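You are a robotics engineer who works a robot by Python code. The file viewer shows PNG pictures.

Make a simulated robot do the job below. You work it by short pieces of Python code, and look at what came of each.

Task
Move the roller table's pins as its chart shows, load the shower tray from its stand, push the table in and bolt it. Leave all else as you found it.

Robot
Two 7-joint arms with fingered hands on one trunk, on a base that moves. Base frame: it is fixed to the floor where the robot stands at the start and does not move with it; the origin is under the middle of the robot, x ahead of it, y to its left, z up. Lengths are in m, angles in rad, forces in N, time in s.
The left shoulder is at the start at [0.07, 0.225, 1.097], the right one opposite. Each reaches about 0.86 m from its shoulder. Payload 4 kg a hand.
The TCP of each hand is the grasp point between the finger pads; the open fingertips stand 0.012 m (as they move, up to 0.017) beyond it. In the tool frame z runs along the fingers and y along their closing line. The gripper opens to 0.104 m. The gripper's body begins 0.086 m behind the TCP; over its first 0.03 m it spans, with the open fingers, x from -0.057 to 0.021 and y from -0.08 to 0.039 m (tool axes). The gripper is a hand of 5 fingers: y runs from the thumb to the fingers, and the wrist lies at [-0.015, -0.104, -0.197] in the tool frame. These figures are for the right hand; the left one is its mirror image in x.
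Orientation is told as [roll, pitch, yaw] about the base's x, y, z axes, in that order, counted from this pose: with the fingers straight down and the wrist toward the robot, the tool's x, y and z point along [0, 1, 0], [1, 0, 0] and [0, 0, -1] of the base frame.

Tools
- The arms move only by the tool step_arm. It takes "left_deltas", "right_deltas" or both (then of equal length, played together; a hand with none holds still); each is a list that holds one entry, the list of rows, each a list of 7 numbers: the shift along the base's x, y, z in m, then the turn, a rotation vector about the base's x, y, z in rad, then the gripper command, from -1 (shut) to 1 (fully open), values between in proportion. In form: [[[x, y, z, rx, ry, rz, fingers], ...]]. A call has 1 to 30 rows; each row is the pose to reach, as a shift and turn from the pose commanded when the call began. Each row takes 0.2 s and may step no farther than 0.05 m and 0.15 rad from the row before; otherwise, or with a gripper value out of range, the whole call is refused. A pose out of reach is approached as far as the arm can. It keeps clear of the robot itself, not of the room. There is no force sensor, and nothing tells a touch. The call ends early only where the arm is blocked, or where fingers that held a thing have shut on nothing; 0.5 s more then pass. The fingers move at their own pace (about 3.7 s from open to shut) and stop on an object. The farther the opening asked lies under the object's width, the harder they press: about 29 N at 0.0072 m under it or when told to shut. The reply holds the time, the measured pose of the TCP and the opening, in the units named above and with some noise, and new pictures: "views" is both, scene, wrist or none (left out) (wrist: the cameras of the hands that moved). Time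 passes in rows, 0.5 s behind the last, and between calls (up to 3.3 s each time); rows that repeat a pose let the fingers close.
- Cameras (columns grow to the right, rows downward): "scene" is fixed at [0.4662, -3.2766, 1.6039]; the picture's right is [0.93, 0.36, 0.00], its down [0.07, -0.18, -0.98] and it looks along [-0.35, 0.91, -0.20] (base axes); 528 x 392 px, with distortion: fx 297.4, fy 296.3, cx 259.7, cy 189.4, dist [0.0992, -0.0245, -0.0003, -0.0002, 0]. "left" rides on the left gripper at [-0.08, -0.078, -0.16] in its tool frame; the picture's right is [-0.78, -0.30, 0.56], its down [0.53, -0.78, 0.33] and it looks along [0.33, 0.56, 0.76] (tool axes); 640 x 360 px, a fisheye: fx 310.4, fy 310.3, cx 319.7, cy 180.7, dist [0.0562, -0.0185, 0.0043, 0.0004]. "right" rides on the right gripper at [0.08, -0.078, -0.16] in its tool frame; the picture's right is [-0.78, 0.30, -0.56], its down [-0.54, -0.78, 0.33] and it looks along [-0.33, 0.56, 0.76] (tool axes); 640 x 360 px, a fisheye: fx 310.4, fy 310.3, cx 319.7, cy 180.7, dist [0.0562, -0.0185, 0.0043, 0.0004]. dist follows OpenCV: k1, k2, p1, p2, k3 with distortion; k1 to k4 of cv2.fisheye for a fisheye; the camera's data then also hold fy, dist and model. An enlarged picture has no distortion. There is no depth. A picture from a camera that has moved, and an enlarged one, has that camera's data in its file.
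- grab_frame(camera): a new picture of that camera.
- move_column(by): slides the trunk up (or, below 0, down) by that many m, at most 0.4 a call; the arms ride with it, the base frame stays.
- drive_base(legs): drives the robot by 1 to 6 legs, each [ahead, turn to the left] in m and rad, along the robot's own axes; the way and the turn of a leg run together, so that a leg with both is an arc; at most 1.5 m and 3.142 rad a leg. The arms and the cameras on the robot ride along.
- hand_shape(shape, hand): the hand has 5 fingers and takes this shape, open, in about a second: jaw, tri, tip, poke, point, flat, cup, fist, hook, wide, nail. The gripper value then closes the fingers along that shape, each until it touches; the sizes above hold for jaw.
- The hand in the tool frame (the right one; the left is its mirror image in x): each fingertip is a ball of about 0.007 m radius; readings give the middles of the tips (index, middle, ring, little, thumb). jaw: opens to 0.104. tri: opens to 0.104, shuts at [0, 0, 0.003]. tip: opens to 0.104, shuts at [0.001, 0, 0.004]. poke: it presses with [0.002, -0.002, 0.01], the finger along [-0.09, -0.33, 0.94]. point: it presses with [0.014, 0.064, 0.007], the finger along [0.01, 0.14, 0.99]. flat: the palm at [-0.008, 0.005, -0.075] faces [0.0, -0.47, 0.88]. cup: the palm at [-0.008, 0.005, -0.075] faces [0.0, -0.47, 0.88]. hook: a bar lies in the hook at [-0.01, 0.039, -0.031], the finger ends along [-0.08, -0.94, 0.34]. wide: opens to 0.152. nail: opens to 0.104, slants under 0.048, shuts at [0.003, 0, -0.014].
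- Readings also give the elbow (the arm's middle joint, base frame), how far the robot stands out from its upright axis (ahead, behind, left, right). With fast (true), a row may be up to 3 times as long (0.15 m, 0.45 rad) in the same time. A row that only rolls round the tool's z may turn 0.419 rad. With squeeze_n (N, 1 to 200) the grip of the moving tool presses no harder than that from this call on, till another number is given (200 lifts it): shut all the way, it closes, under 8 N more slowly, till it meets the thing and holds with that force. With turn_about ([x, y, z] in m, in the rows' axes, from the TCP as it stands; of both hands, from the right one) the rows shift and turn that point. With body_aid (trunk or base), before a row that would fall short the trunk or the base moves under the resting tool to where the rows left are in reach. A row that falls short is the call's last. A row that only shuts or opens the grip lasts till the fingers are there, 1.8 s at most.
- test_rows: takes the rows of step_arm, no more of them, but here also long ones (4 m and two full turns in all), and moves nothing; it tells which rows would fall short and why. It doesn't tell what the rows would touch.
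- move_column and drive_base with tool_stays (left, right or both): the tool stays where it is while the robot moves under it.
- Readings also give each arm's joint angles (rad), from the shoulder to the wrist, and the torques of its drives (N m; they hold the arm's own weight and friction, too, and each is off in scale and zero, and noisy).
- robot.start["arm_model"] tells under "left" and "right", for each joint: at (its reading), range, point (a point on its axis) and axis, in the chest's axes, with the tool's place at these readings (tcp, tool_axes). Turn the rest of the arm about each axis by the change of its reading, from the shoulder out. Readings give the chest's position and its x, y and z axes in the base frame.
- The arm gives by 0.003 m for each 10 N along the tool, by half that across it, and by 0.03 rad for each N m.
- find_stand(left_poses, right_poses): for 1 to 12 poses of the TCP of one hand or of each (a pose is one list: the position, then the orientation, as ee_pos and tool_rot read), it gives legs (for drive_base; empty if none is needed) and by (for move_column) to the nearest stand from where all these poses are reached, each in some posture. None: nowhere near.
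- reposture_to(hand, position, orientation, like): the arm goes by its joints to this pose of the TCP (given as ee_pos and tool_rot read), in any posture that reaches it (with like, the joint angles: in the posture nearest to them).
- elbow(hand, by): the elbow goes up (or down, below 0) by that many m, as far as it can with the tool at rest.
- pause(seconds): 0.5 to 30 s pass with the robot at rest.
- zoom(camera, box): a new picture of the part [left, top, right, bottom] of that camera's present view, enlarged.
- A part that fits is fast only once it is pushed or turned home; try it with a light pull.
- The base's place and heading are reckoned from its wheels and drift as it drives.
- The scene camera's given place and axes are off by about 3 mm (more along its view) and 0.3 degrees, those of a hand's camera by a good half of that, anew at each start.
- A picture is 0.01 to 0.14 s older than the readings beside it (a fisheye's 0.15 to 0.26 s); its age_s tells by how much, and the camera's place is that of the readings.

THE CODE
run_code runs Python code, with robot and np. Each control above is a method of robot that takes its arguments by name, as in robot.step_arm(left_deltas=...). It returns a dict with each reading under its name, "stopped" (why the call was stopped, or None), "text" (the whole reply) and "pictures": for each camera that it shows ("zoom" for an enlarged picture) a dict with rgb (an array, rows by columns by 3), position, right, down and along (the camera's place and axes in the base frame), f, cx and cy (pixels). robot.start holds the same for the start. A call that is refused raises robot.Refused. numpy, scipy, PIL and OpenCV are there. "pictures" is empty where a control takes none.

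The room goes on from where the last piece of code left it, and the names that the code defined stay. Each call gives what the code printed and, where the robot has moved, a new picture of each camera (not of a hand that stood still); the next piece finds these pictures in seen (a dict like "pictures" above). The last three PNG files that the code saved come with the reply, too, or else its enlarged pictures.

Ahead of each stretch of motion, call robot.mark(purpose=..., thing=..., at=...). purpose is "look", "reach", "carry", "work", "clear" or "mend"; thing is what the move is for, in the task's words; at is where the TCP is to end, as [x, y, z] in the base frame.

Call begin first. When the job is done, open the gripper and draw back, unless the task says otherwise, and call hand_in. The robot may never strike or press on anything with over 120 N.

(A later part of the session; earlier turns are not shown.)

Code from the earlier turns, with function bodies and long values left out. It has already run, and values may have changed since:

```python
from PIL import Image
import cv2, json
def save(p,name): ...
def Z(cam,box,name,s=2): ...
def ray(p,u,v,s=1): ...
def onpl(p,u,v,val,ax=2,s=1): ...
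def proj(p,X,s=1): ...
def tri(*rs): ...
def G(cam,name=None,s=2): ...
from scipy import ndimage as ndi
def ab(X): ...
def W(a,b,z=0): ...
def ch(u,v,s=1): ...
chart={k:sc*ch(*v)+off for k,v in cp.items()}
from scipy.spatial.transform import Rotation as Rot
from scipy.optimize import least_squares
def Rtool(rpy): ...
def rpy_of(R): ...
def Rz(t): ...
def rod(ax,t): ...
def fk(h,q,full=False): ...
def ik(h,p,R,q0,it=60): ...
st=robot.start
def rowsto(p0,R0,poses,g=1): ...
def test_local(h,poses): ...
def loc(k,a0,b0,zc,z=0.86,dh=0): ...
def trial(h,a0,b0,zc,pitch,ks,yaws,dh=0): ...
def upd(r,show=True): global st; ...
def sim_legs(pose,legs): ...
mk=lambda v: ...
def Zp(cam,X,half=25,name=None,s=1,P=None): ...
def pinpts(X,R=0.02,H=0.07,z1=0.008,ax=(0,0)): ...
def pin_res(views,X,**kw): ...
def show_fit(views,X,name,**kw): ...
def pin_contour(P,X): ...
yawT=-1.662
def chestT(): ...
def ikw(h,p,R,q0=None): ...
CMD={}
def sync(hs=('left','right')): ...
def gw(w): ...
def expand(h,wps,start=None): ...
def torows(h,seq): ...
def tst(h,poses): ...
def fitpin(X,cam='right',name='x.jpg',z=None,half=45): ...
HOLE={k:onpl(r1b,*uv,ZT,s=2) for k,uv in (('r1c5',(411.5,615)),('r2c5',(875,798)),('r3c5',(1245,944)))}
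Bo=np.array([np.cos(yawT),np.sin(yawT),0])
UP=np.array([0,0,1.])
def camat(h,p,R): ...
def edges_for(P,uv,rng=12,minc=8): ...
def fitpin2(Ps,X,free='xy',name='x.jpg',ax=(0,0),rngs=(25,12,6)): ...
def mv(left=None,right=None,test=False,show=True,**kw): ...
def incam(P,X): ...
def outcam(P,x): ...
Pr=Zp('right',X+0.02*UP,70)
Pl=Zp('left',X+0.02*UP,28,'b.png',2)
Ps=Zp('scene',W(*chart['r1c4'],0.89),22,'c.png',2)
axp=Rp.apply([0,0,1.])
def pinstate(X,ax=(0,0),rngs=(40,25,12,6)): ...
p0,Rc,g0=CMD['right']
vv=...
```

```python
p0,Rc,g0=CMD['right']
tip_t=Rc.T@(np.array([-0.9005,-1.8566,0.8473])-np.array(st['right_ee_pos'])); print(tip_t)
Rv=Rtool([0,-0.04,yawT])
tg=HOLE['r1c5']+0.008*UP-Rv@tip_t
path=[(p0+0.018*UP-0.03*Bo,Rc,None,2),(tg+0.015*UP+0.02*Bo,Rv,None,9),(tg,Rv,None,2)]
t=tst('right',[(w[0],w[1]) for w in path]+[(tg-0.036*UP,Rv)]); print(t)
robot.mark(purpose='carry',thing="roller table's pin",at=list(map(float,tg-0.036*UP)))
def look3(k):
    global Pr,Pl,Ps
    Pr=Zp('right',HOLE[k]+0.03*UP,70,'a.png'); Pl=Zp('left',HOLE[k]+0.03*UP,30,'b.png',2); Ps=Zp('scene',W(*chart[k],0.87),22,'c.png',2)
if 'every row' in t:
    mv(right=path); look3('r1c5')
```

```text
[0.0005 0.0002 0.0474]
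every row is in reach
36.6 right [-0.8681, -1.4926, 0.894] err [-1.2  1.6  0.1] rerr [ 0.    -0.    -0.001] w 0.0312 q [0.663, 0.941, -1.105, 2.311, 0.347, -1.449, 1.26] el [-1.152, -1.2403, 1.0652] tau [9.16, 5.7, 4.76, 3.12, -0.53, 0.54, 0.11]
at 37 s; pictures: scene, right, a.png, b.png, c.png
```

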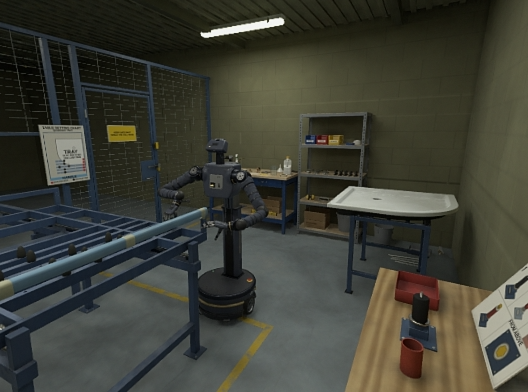

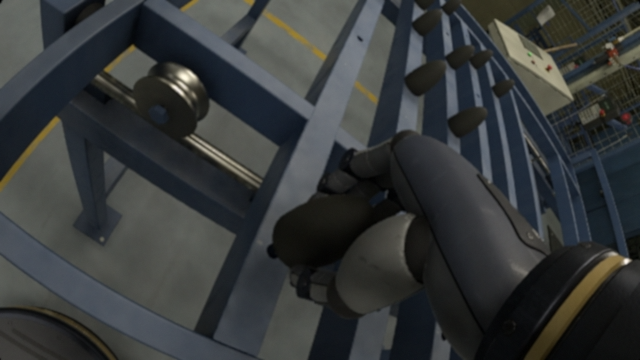

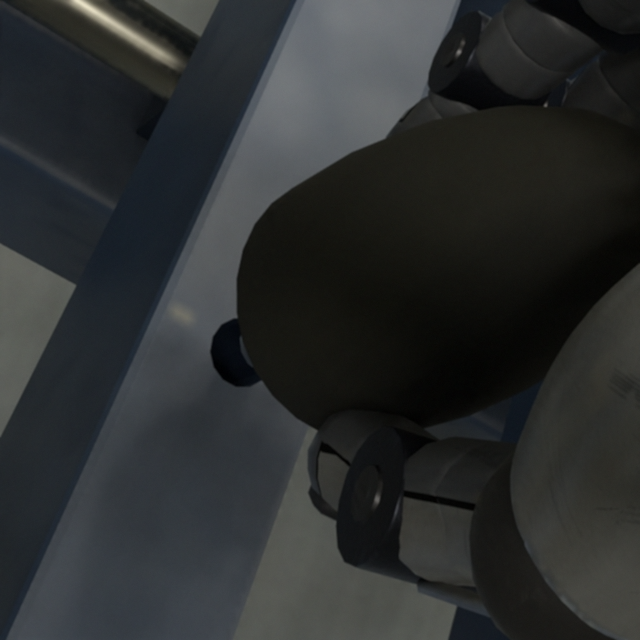

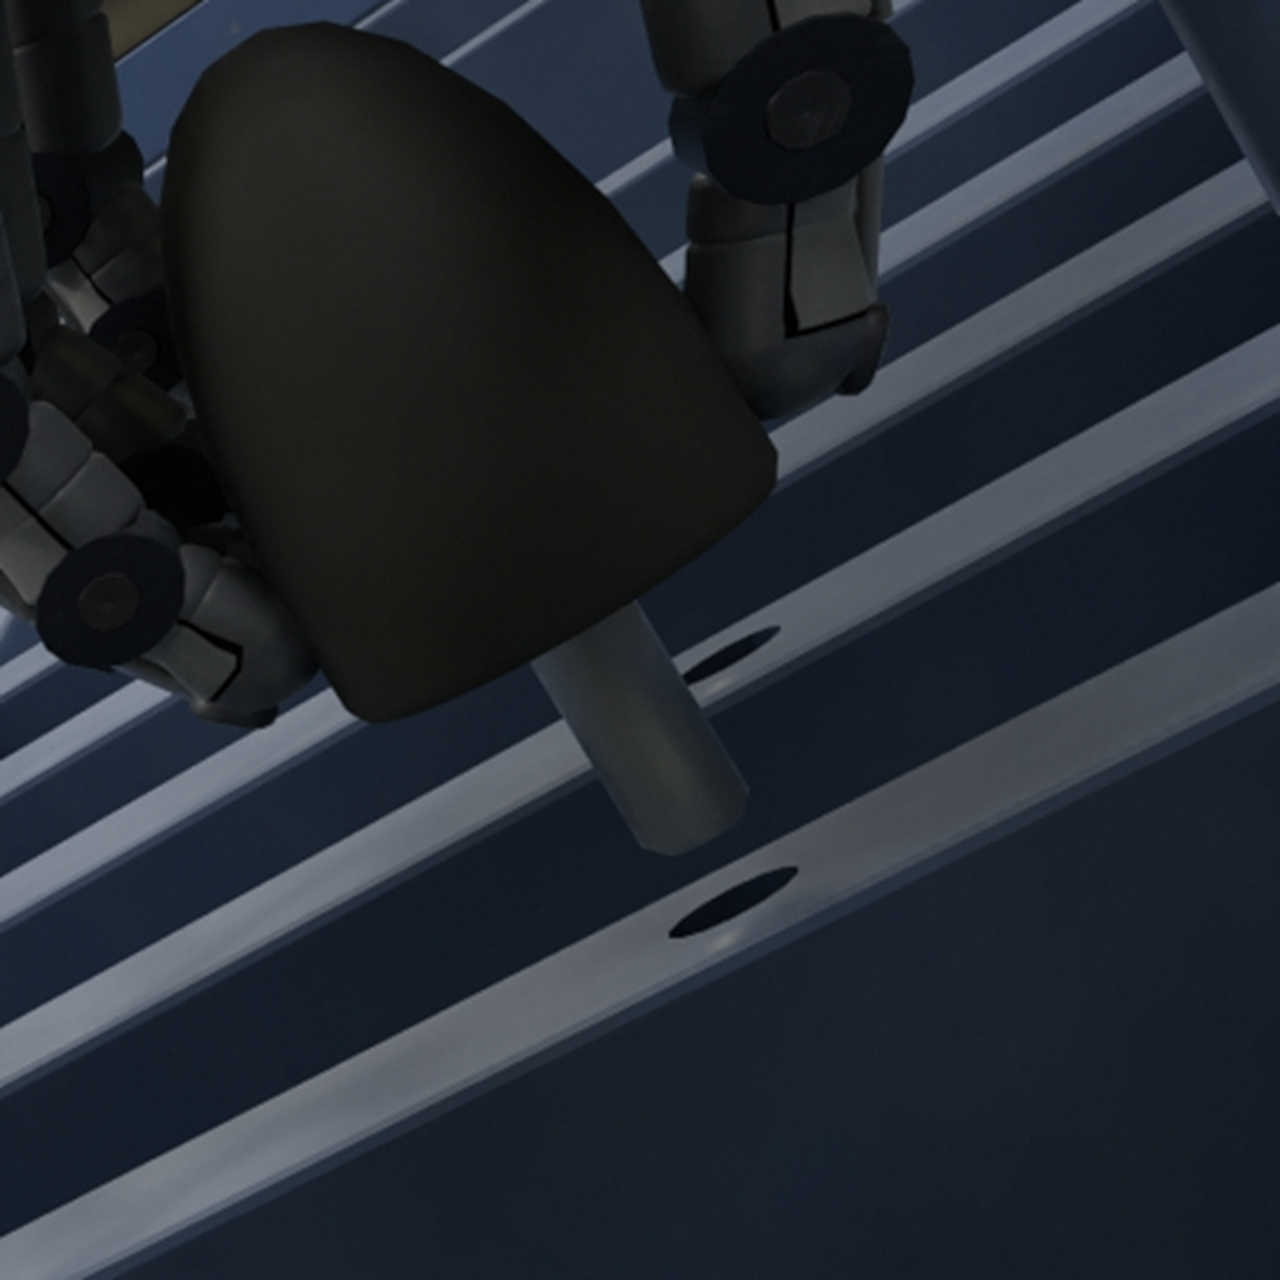

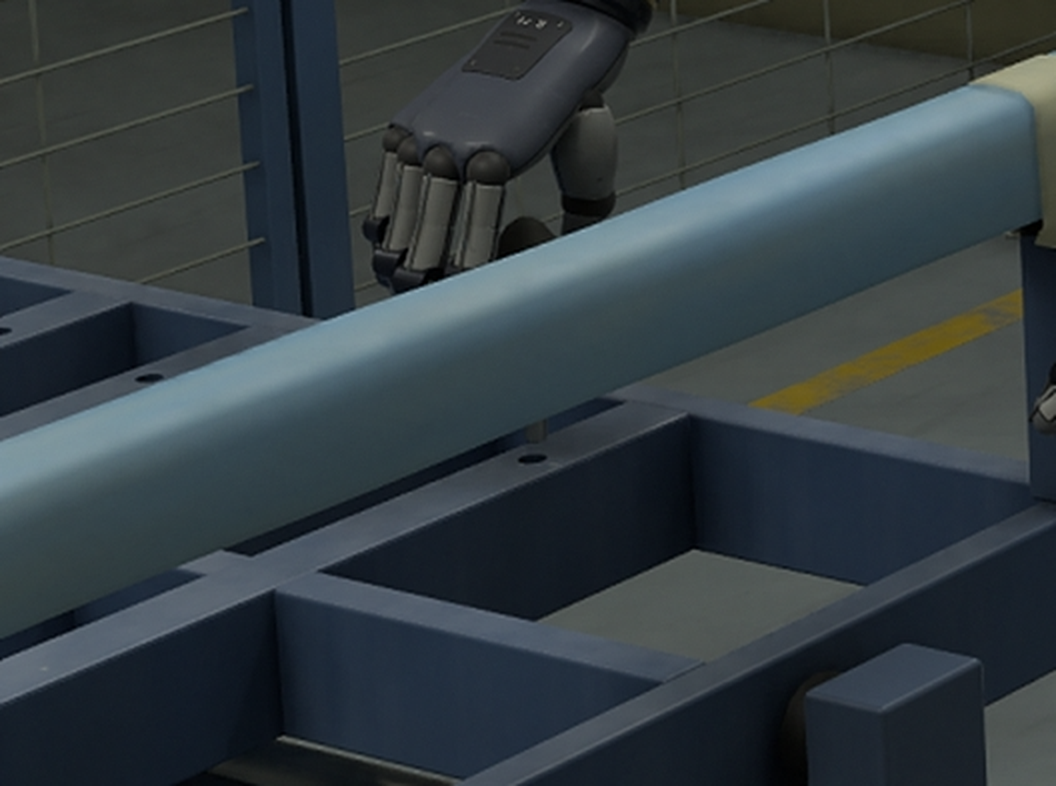

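```python
def offset(k,ltip,lhole,stip,shole,rot=0.024):
    Hl=HOLE[k]; Hs=W(*chart[k],0.84)
    def res(d):
        a=(proj(Pl,Hl+d,2)-proj(Pl,Hl,2))[0]-(np.array(ltip)-lhole)
        b=(proj(Ps,Hs+Rz(-rot)@d,2)-proj(Ps,Hs,2))[0]-(np.array(stip)-shole)
        return np.r_[a/3,b[0],b[1]/3]
    s=least_squares(res,np.zeros(3),x_scale=0.001); return s.x,s.fun
d,fun=offset('r1c5',(699,830),(733,902),(537,441),(532,458)); print(d,fun)
print('shank dir',np.array([699,830])-[584,630],'vertical',proj(Pl,HOLE['r1c5'],2)-proj(Pl,HOLE['r1c5']+0.022*UP,2))
X=np.array(st['right_ee_pos'])-0.019*UP
Pr=Zp('right',X+0.02*UP,80); Pl2=Zp('left',X+0.02*UP,35)
print(fitpin2([Pr,Pl2],X,'xyzab',name='a.png'))
```

```text
[0.0028 0.0007 0.0095] [ 0.1024  0.2989 -0.0544 -1.2405]
shank dir [115 200] vertical [[100.5066 168.5785]]
(array([-0.8666, -1.4933,  0.8766,  0.0132,  0.0441]), 0.19)
at 37 s; pictures: a.png
```

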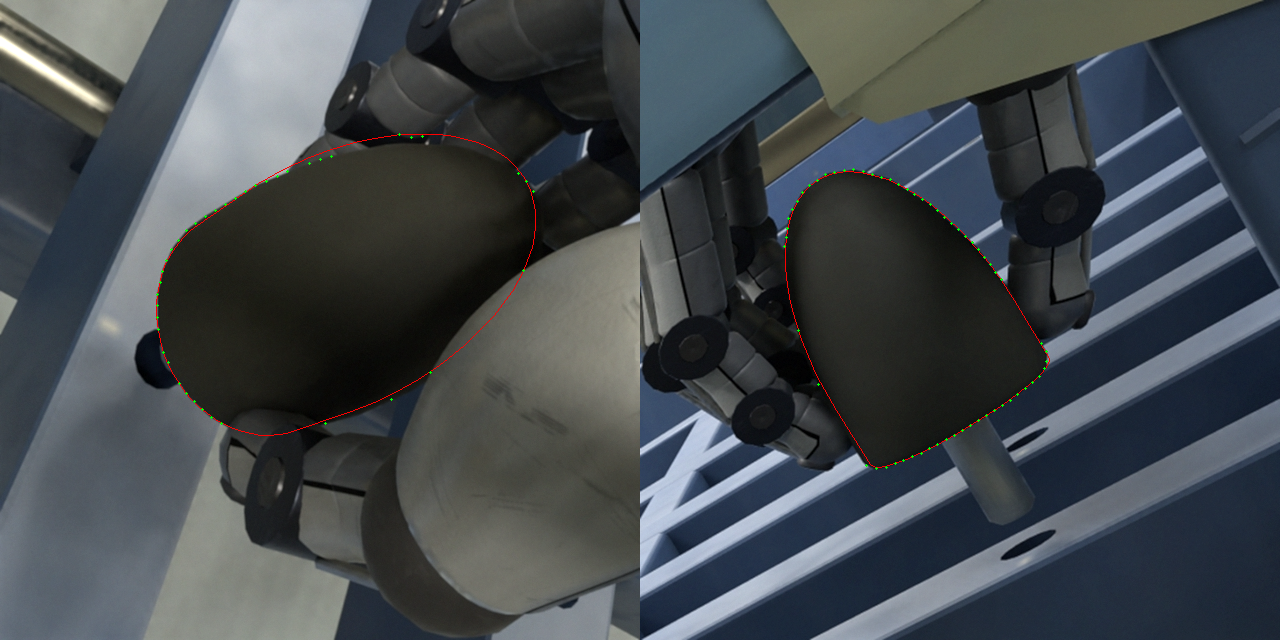

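```python
p0,Rc,g0=CMD['right']
p1=p0+[-0.0018,-0.0005,0]
mv(right=[(p1-0.005*UP,Rc,None,1),(p1-0.014*UP,Rc,None,3)])
look3('r1c5')
```

```text
37.8 right [-0.8685, -1.495, 0.8839] err [ 0.2 -0.3  4. ] rerr [-0.003 -0.001  0.001] w 0.0314 q [0.646, 0.942, -1.11, 2.288, 0.326, -1.415, 1.258] el [-1.1453, -1.2374, 1.0642] tau [6.46, 7.15, 2.96, 1.18, -0.01, 0.3, 0.01]
at 38 s; pictures: scene, right, a.png, b.png, c.png
```

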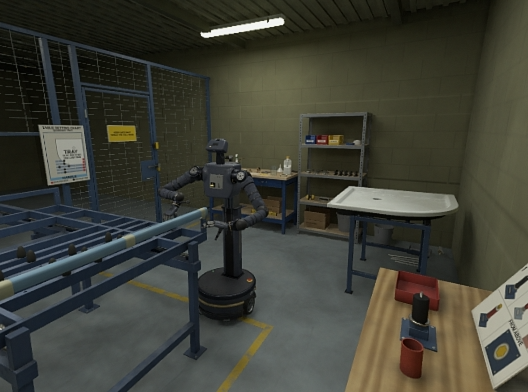

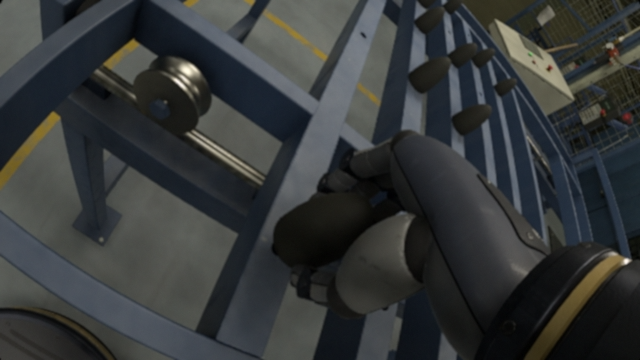

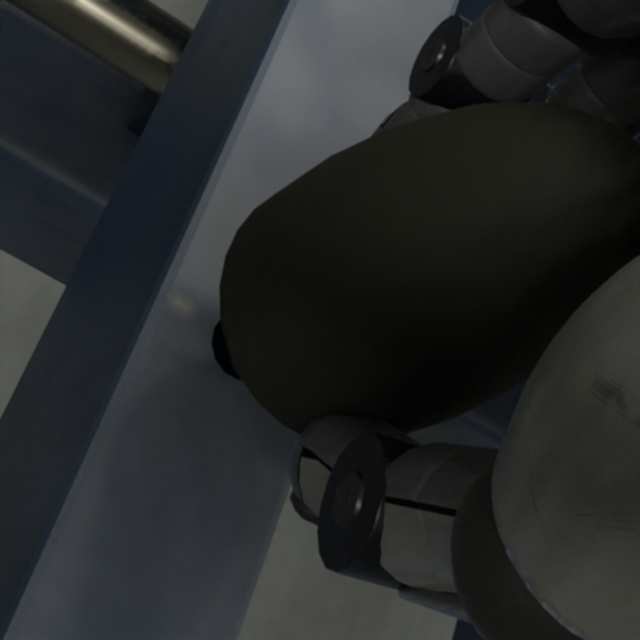

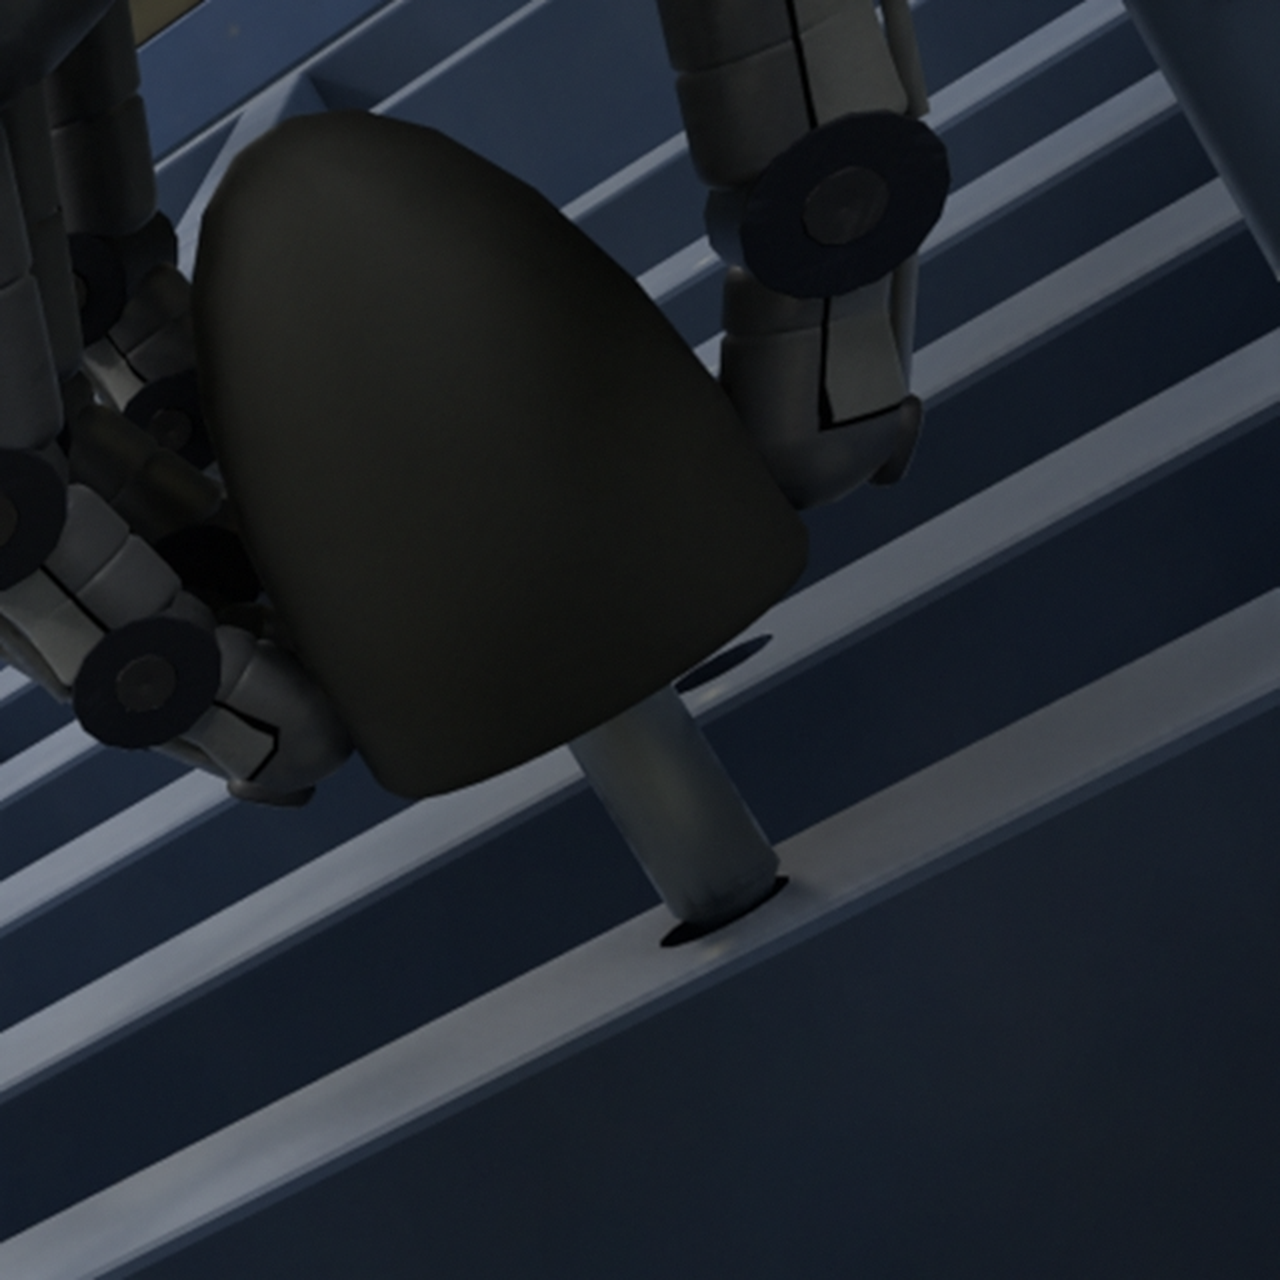

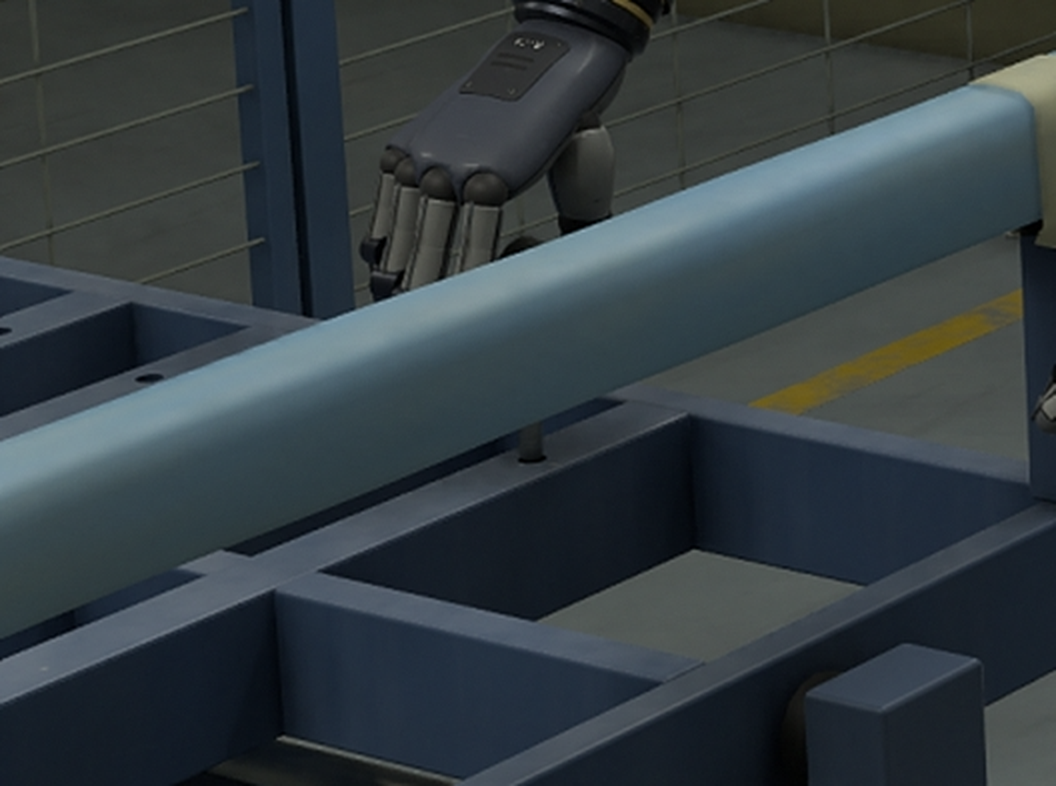

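```python
print(offset('r1c5',(734,903),(725,911),(531,457),(532,458)))
p0,Rc,g0=CMD['right']
p1=p0+[0.0013,-0.0011,0]
mv(right=[(p1+0.0045*UP,Rc,None,1),(p1-0.003*UP,Rc,None,3)])
look3('r1c5')
```

```text
(array([-0.0013,  0.001 , -0.    ]), array([ 0.0013,  0.0038, -0.0008, -0.0155]))
39.0 right [-0.8657, -1.4956, 0.884] err [1.7 0.2 7.1] rerr [-0.002  0.001 -0.   ] w 0.0318 q [0.644, 0.932, -1.11, 2.283, 0.319, -1.417, 1.258] el [-1.1472, -1.2386, 1.0642] tau [4.6, 7.31, 1.56, 0.83, 0.1, 0.08, 0.08]
at 39 s; pictures: scene, a.png, b.png, c.png
```

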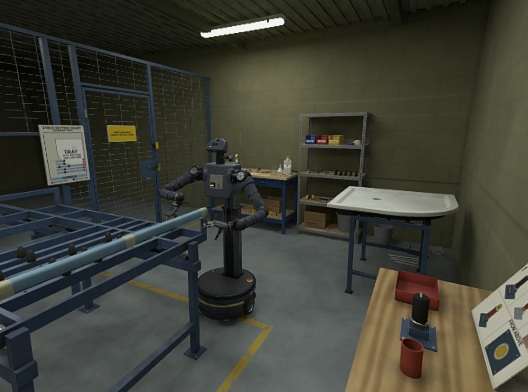

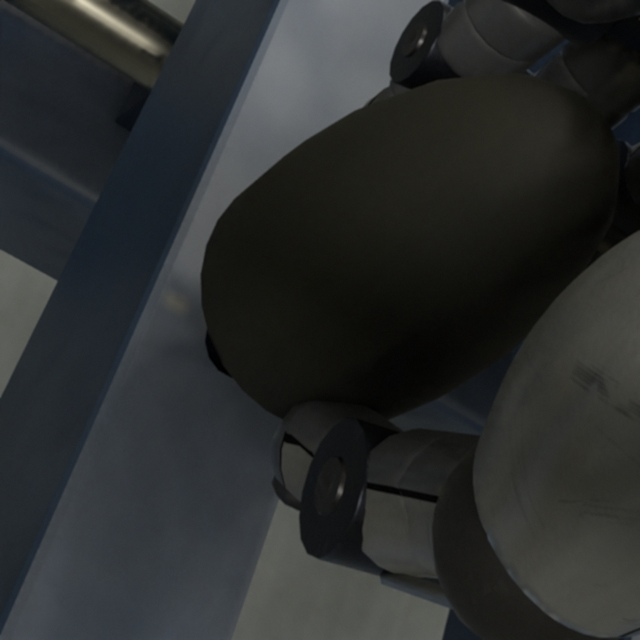

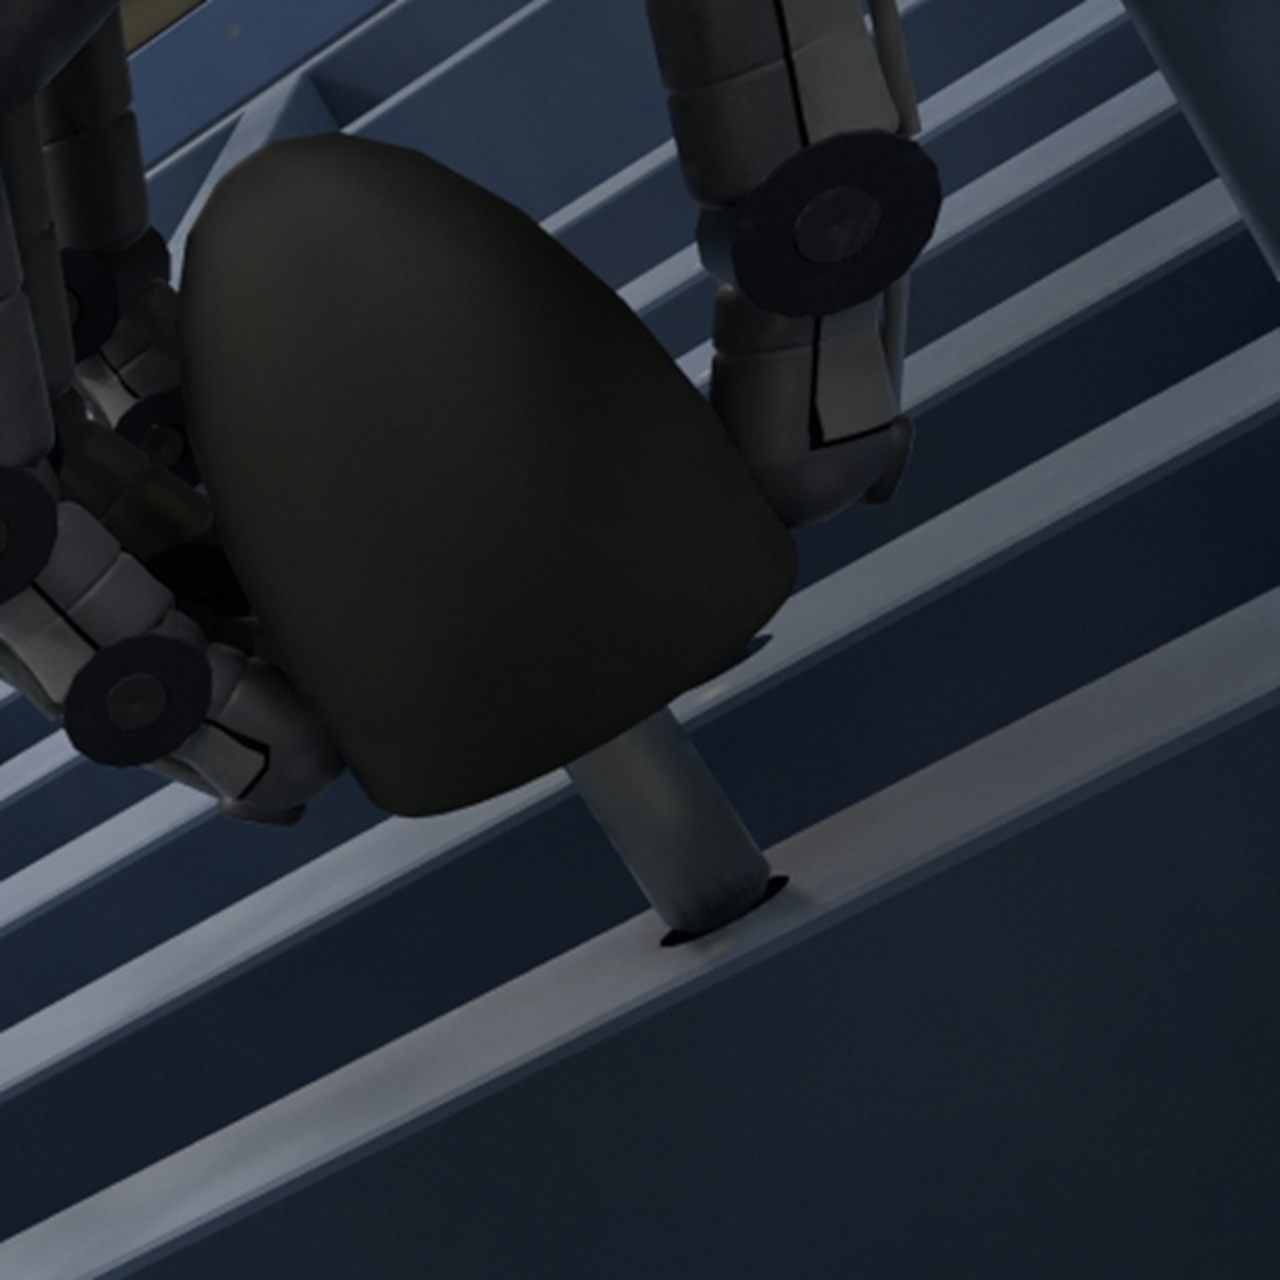

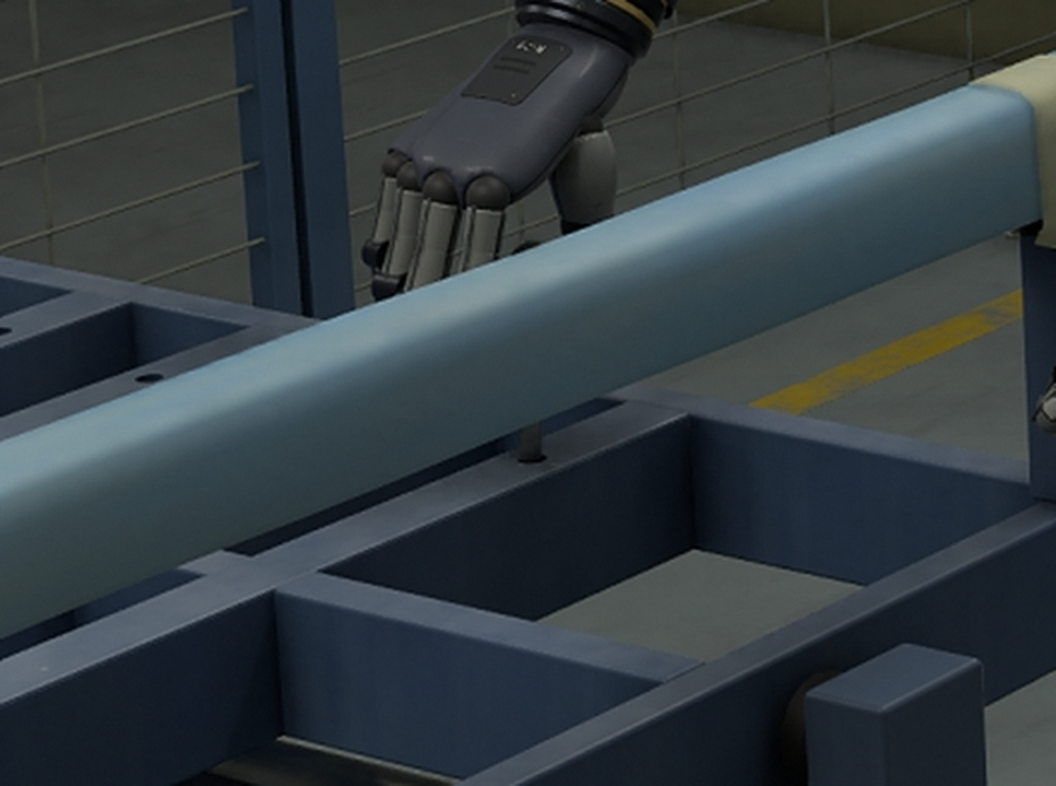

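```python
p0,Rc,g0=CMD['right']
robot.mark(purpose='mend',thing="roller table's pin",at=list(map(float,p0-0.02*UP)))
mv(right=[(p0+0.0105*UP,Rc,None,2)])
def feat(P):
    im=cv2.GaussianBlur(np.asarray(P['rgb']).astype(np.float32),(0,0),1.3)
    return im[...,2]+3*np.clip(im[...,2]-im[...,0]+5,-3,8)
def edges_for(P,uv,rng=12,minc=6):
    im=feat(P)
    hull=cv2.convexHull(uv.astype(np.float32))[:,0]; c=hull.mean(0)
    hull=np.vstack([hull,hull[:1]]); L=np.r_[0,np.cumsum(np.linalg.norm(np.diff(hull,axis=0),axis=1))]
    s=np.linspace(0,L[-1],120,endpoint=False); at=lambda s:np.stack([np.interp(s%L[-1],L,hull[:,0]),np.interp(s%L[-1],L,hull[:,1])],1)
    pts=at(s); tg=at(s+3)-at(s-3); n=np.stack([tg[:,1],-tg[:,0]],1); n/=np.linalg.norm(n,axis=1)[:,None]; n*=np.sign(((pts-c)*n).sum(1))[:,None]
    t=np.arange(-rng,rng+0.01,0.25); E=[];N=[]
    for p,nn in zip(pts,n):
        q=p+t[:,None]*nn; v=ndi.map_coordinates(im,[q[:,1],q[:,0]],order=1,mode='nearest')
        g=v[12:]-v[:-12]; g=g*(v[:-12]<70); i=g.argmax()
        if g[i]>minc and 0<i<len(g)-1: E.append(q[i+6]); N.append(nn)
    return np.array(E),np.array(N)
def crop(P,X,half,scale,gain=2.0):
    u,v=proj(P,X)[0].round().astype(int)
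    im=np.clip(np.asarray(P['rgb']).astype(float)*gain,0,255).astype(np.uint8)
    im=np.pad(im,((half,half),(half,half),(0,0)))[v:v+2*half,u:u+2*half]
    Q={k:P[k] for k in P if k!='rgb'}; Q['f']=P['f']*scale; Q['cx']=(P['cx']-(u-half)+0.5)*scale-0.5; Q['cy']=(P['cy']-(v-half)+0.5)*scale-0.5
    Q['rgb']=cv2.resize(im,None,fx=scale,fy=scale,interpolation=cv2.INTER_CUBIC); return Q
def look3(k,fit=True):
    global Pr,Pl,Ps,vv
    Pl=crop(Zp('left',HOLE[k]+0.01*UP,25),HOLE[k]+0.004*UP,80,4); Ps=crop(Zp('scene',W(*chart[k],0.85),20),W(*chart[k],0.845),20,16)
    Image.fromarray(np.hstack([Pl['rgb'],Ps['rgb']])).save('b.png')
    if fit:
        X=np.array(st['right_ee_pos'])+Rtool(st['right_tool_rot'])@base_t
        Pr=Zp('right',X+0.02*UP,80); Pl2=Zp('left',X+0.02*UP,35)
        vv,e=fitpin2([Pr,Pl2],X,'xyzab',name='a.png'); print('pin',vv,e,'tip-hole',vv[:3]+Rot.from_rotvec([vv[3],vv[4],0]).apply([0,0,-0.028])-HOLE[k])
base_t=np.array([0,0,0.018])
look3('r1c5')
```

```text
39.9 right [-0.8689, -1.495, 0.8875] err [-1.5  0.8  0.1] rerr [0.003 0.001 0.002] w 0.0319 q [0.665, 0.941, -1.122, 2.29, 0.339, -1.426, 1.264] el [-1.1486, -1.2392, 1.0671] tau [9.08, 6.44, 5.01, 3.67, -0.63, 0.56, 0.16]
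pin [-0.867  -1.4953  0.8707  0.0262  0.1035] 0.22 tip-hole [-0.0033  0.0018  0.0043]
at 40 s; pictures: scene, right, b.png, a.png
```

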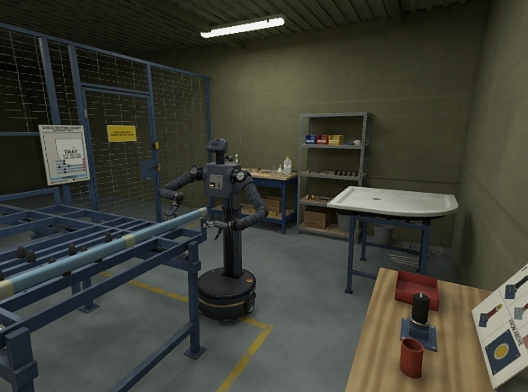

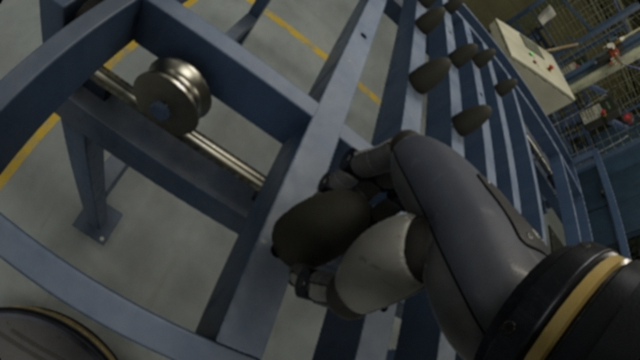

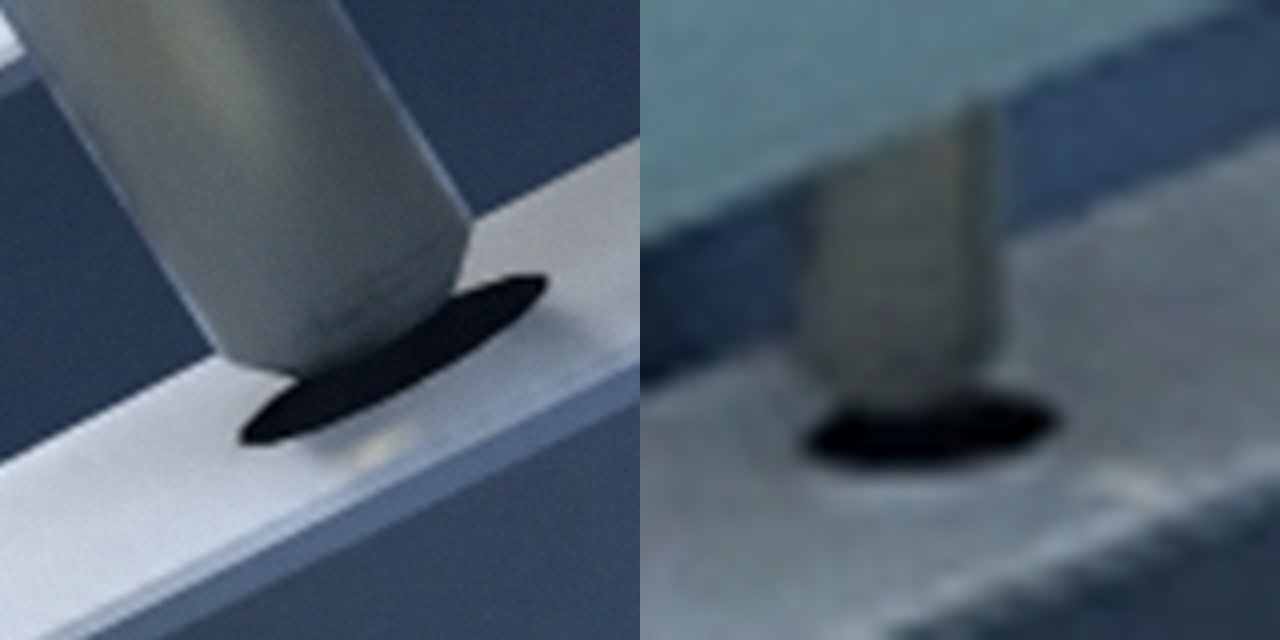

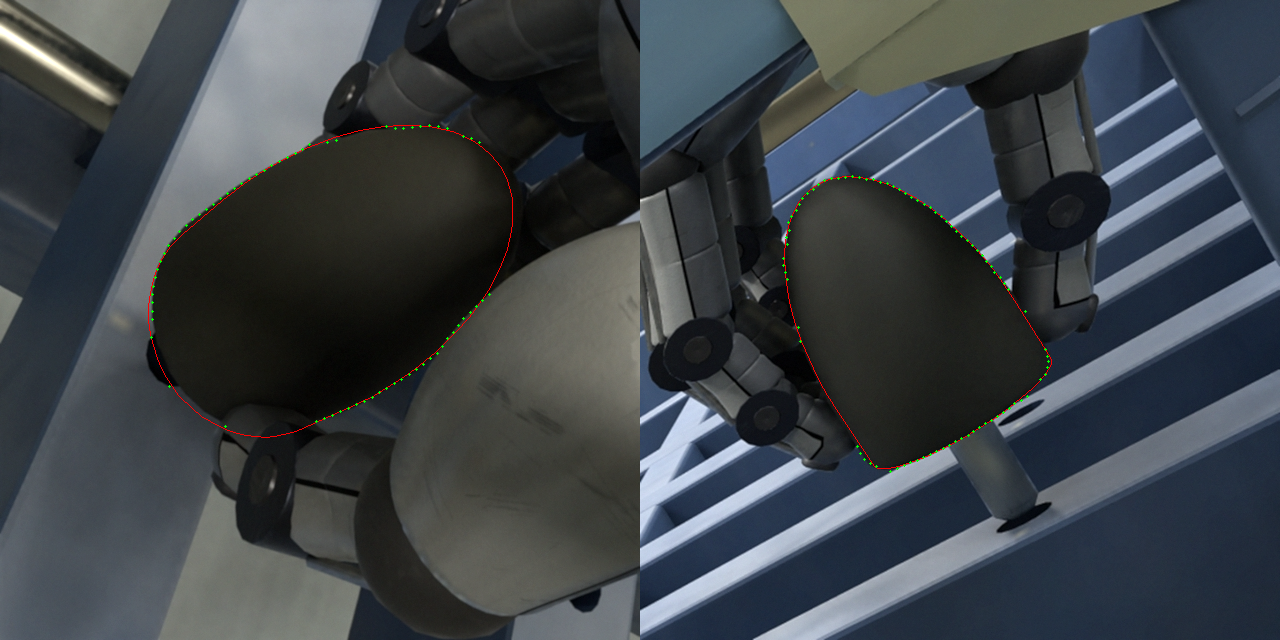

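```python
def offset(k,ltip,lhole,stip,shole,rot=0.024):
    Hl=HOLE[k]; Hs=W(*chart[k],0.84)
    def res(d):
        a=(proj(Pl,Hl+d)-proj(Pl,Hl))[0]-(np.array(ltip)-lhole)
        b=(proj(Ps,Hs+Rz(-rot)@d)-proj(Ps,Hs))[0]-(np.array(stip)-shole)
        return np.r_[a/3,b[0]/4,b[1]/15]
    s=least_squares(res,np.zeros(3),x_scale=0.001); return s.x,s.fun
d,fun=offset('r1c5',(348.5,291.5),(394,360),(893,345),(932,430)); print(d,fun)
p0,Rc,g0=CMD['right']
tipw=p0+np.array([-0.002,0.001,-0.0455])
dR=Rot.from_rotvec([-0.015,-0.10,0]).as_matrix()
p1=tipw+dR@(p0-tipw)-[d[0],d[1],0]
mv(right=[(p1,dR@Rc,None,3)])
base_t=np.array([-0.0005,0,0.0175])
look3('r1c5')
```

```text
[-0.002  -0.0002  0.0034] [-0.0609 -0.1788  0.038   0.998 ]
40.9 right [-0.8703, -1.4939, 0.8881] err [-0.4  1.   0.7] rerr [-0.003 -0.001  0.001] w 0.0318 q [0.614, 1.018, -1.082, 2.299, 0.361, -1.274, 1.307] el [-1.1626, -1.2191, 1.0778] tau [7.96, 7.0, 5.11, 3.77, -0.57, 0.72, 0.2]
pin [-0.8678 -1.4946  0.8712  0.0075 -0.0065] 0.174 tip-hole [-0.0011  0.002   0.0047]
at 41 s; pictures: scene, right, b.png, a.png
```

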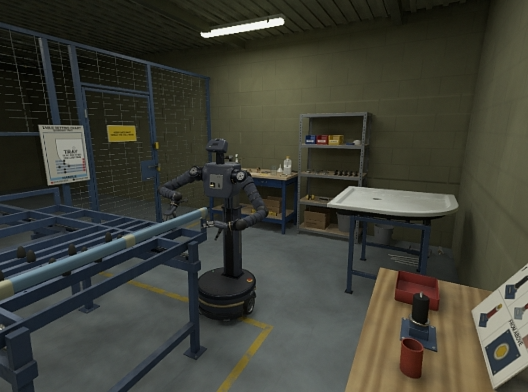

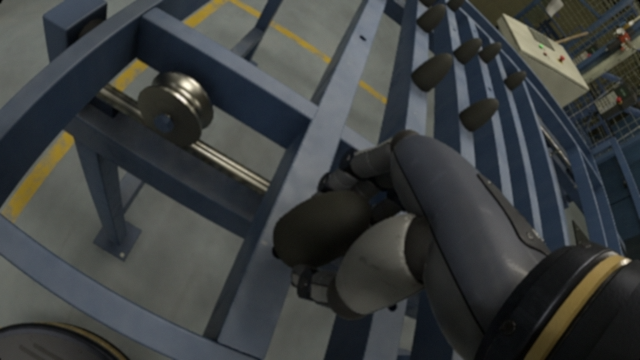

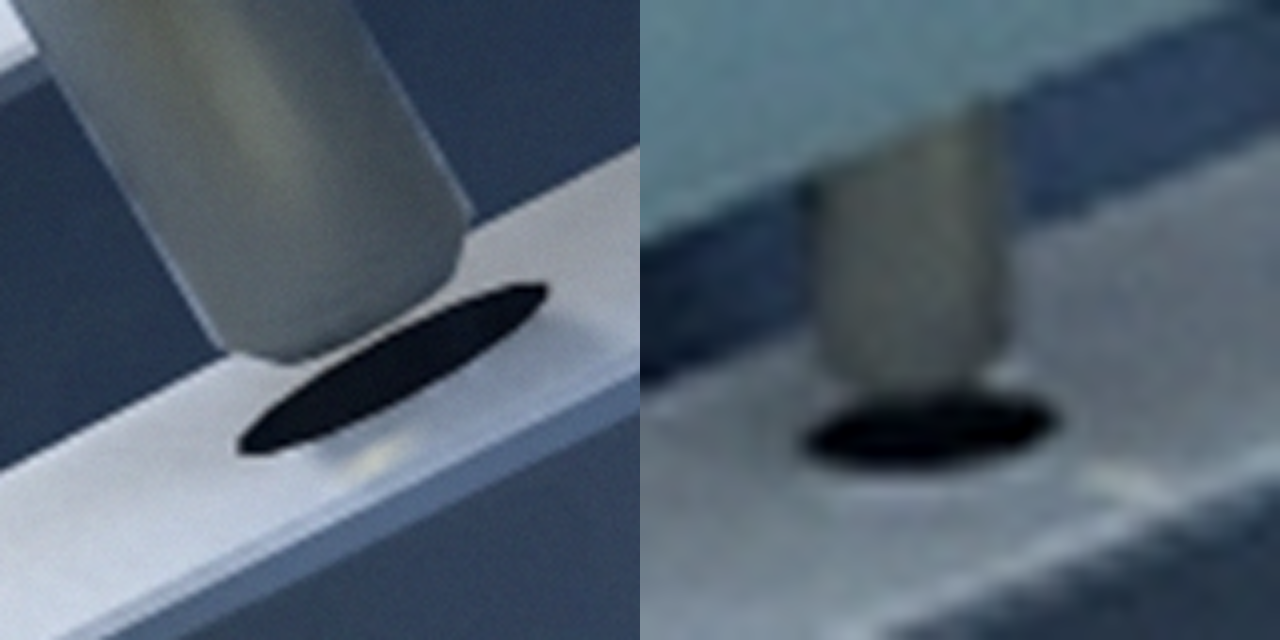

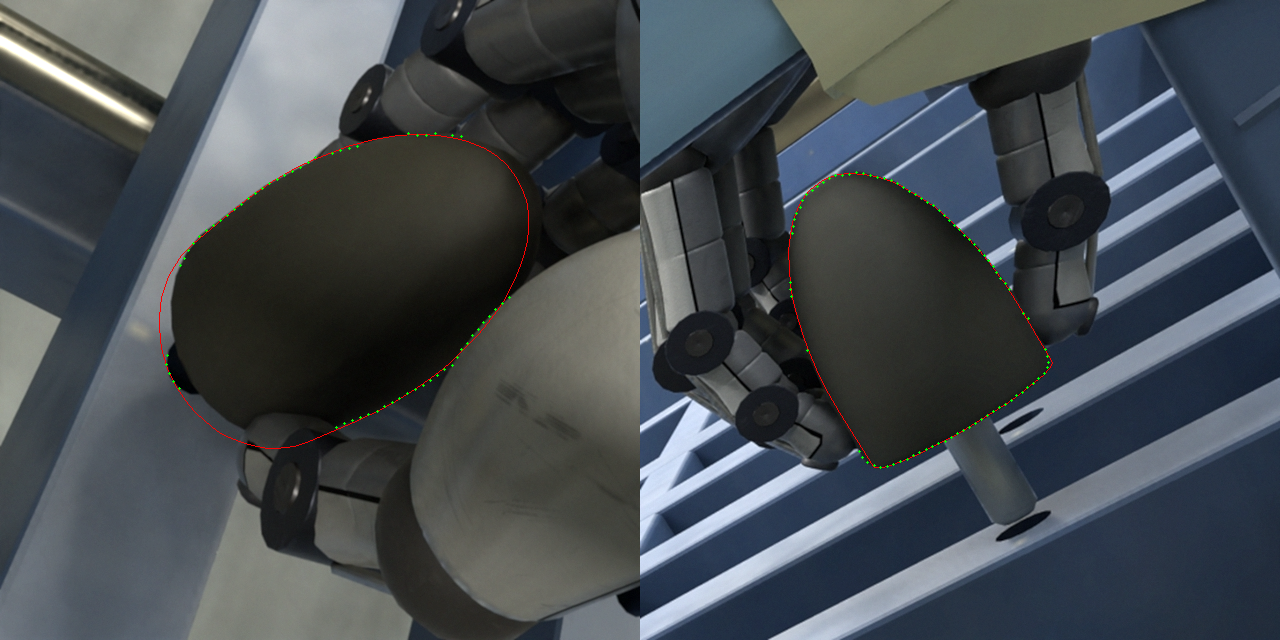

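```python
d,fun=offset('r1c5',(346.5,283),(393,368),(915,335),(931,432)); print(d,fun)
def insert(d,first=0.0035):
    p0,Rc,g0=CMD['right']; p1=p0-[d[0],d[1],0]; h=d[2]-0.0018
    mv(right=[(p1-(h-0.001)*UP,Rc,None,1),(p1-(h+first)*UP,Rc,None,2)])
    err=st['right_ee_pos'][2]-CMD['right'][0][2]
    if err<0.002:
        mv(right=[(p1-(h+0.0295)*UP,Rc,None,5)]); return True
    return False
robot.mark(purpose='carry',thing="roller table's pin",at=list(map(float,CMD['right'][0]-0.031*UP)))
print(insert(d*[0.7,1,1],0.0045)); look3('r1c5')
```

```text
[-0.0007  0.0001  0.0044] [-0.0377 -0.1104  0.0234  0.6213]
41.8 right [-0.8692, -1.4947, 0.8806] err [0.2 0.4 0.3] rerr [-0.003 -0.001  0.001] w 0.0305 q [0.604, 1.009, -1.089, 2.283, 0.342, -1.264, 1.309] el [-1.1612, -1.2193, 1.0753] tau [8.0, 6.48, 5.13, 3.54, -0.68, 0.73, 0.19]
43.3 right [-0.871, -1.4948, 0.8553] err [-1.6  0.3 -0. ] rerr [-0.004 -0.001  0.   ] w 0.0304 q [0.555, 0.993, -1.107, 2.236, 0.278, -1.21, 1.321] el [-1.1597, -1.2139, 1.0686] tau [7.33, 7.6, 4.35, 3.68, -0.42, 0.43, 0.11]
True
pin [-0.8694 -1.496   0.8387 -0.0182  0.0431] 0.263 tip-hole [-0.0041 -0.0002 -0.0277]
at 43 s; pictures: scene, right, b.png, a.png
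```

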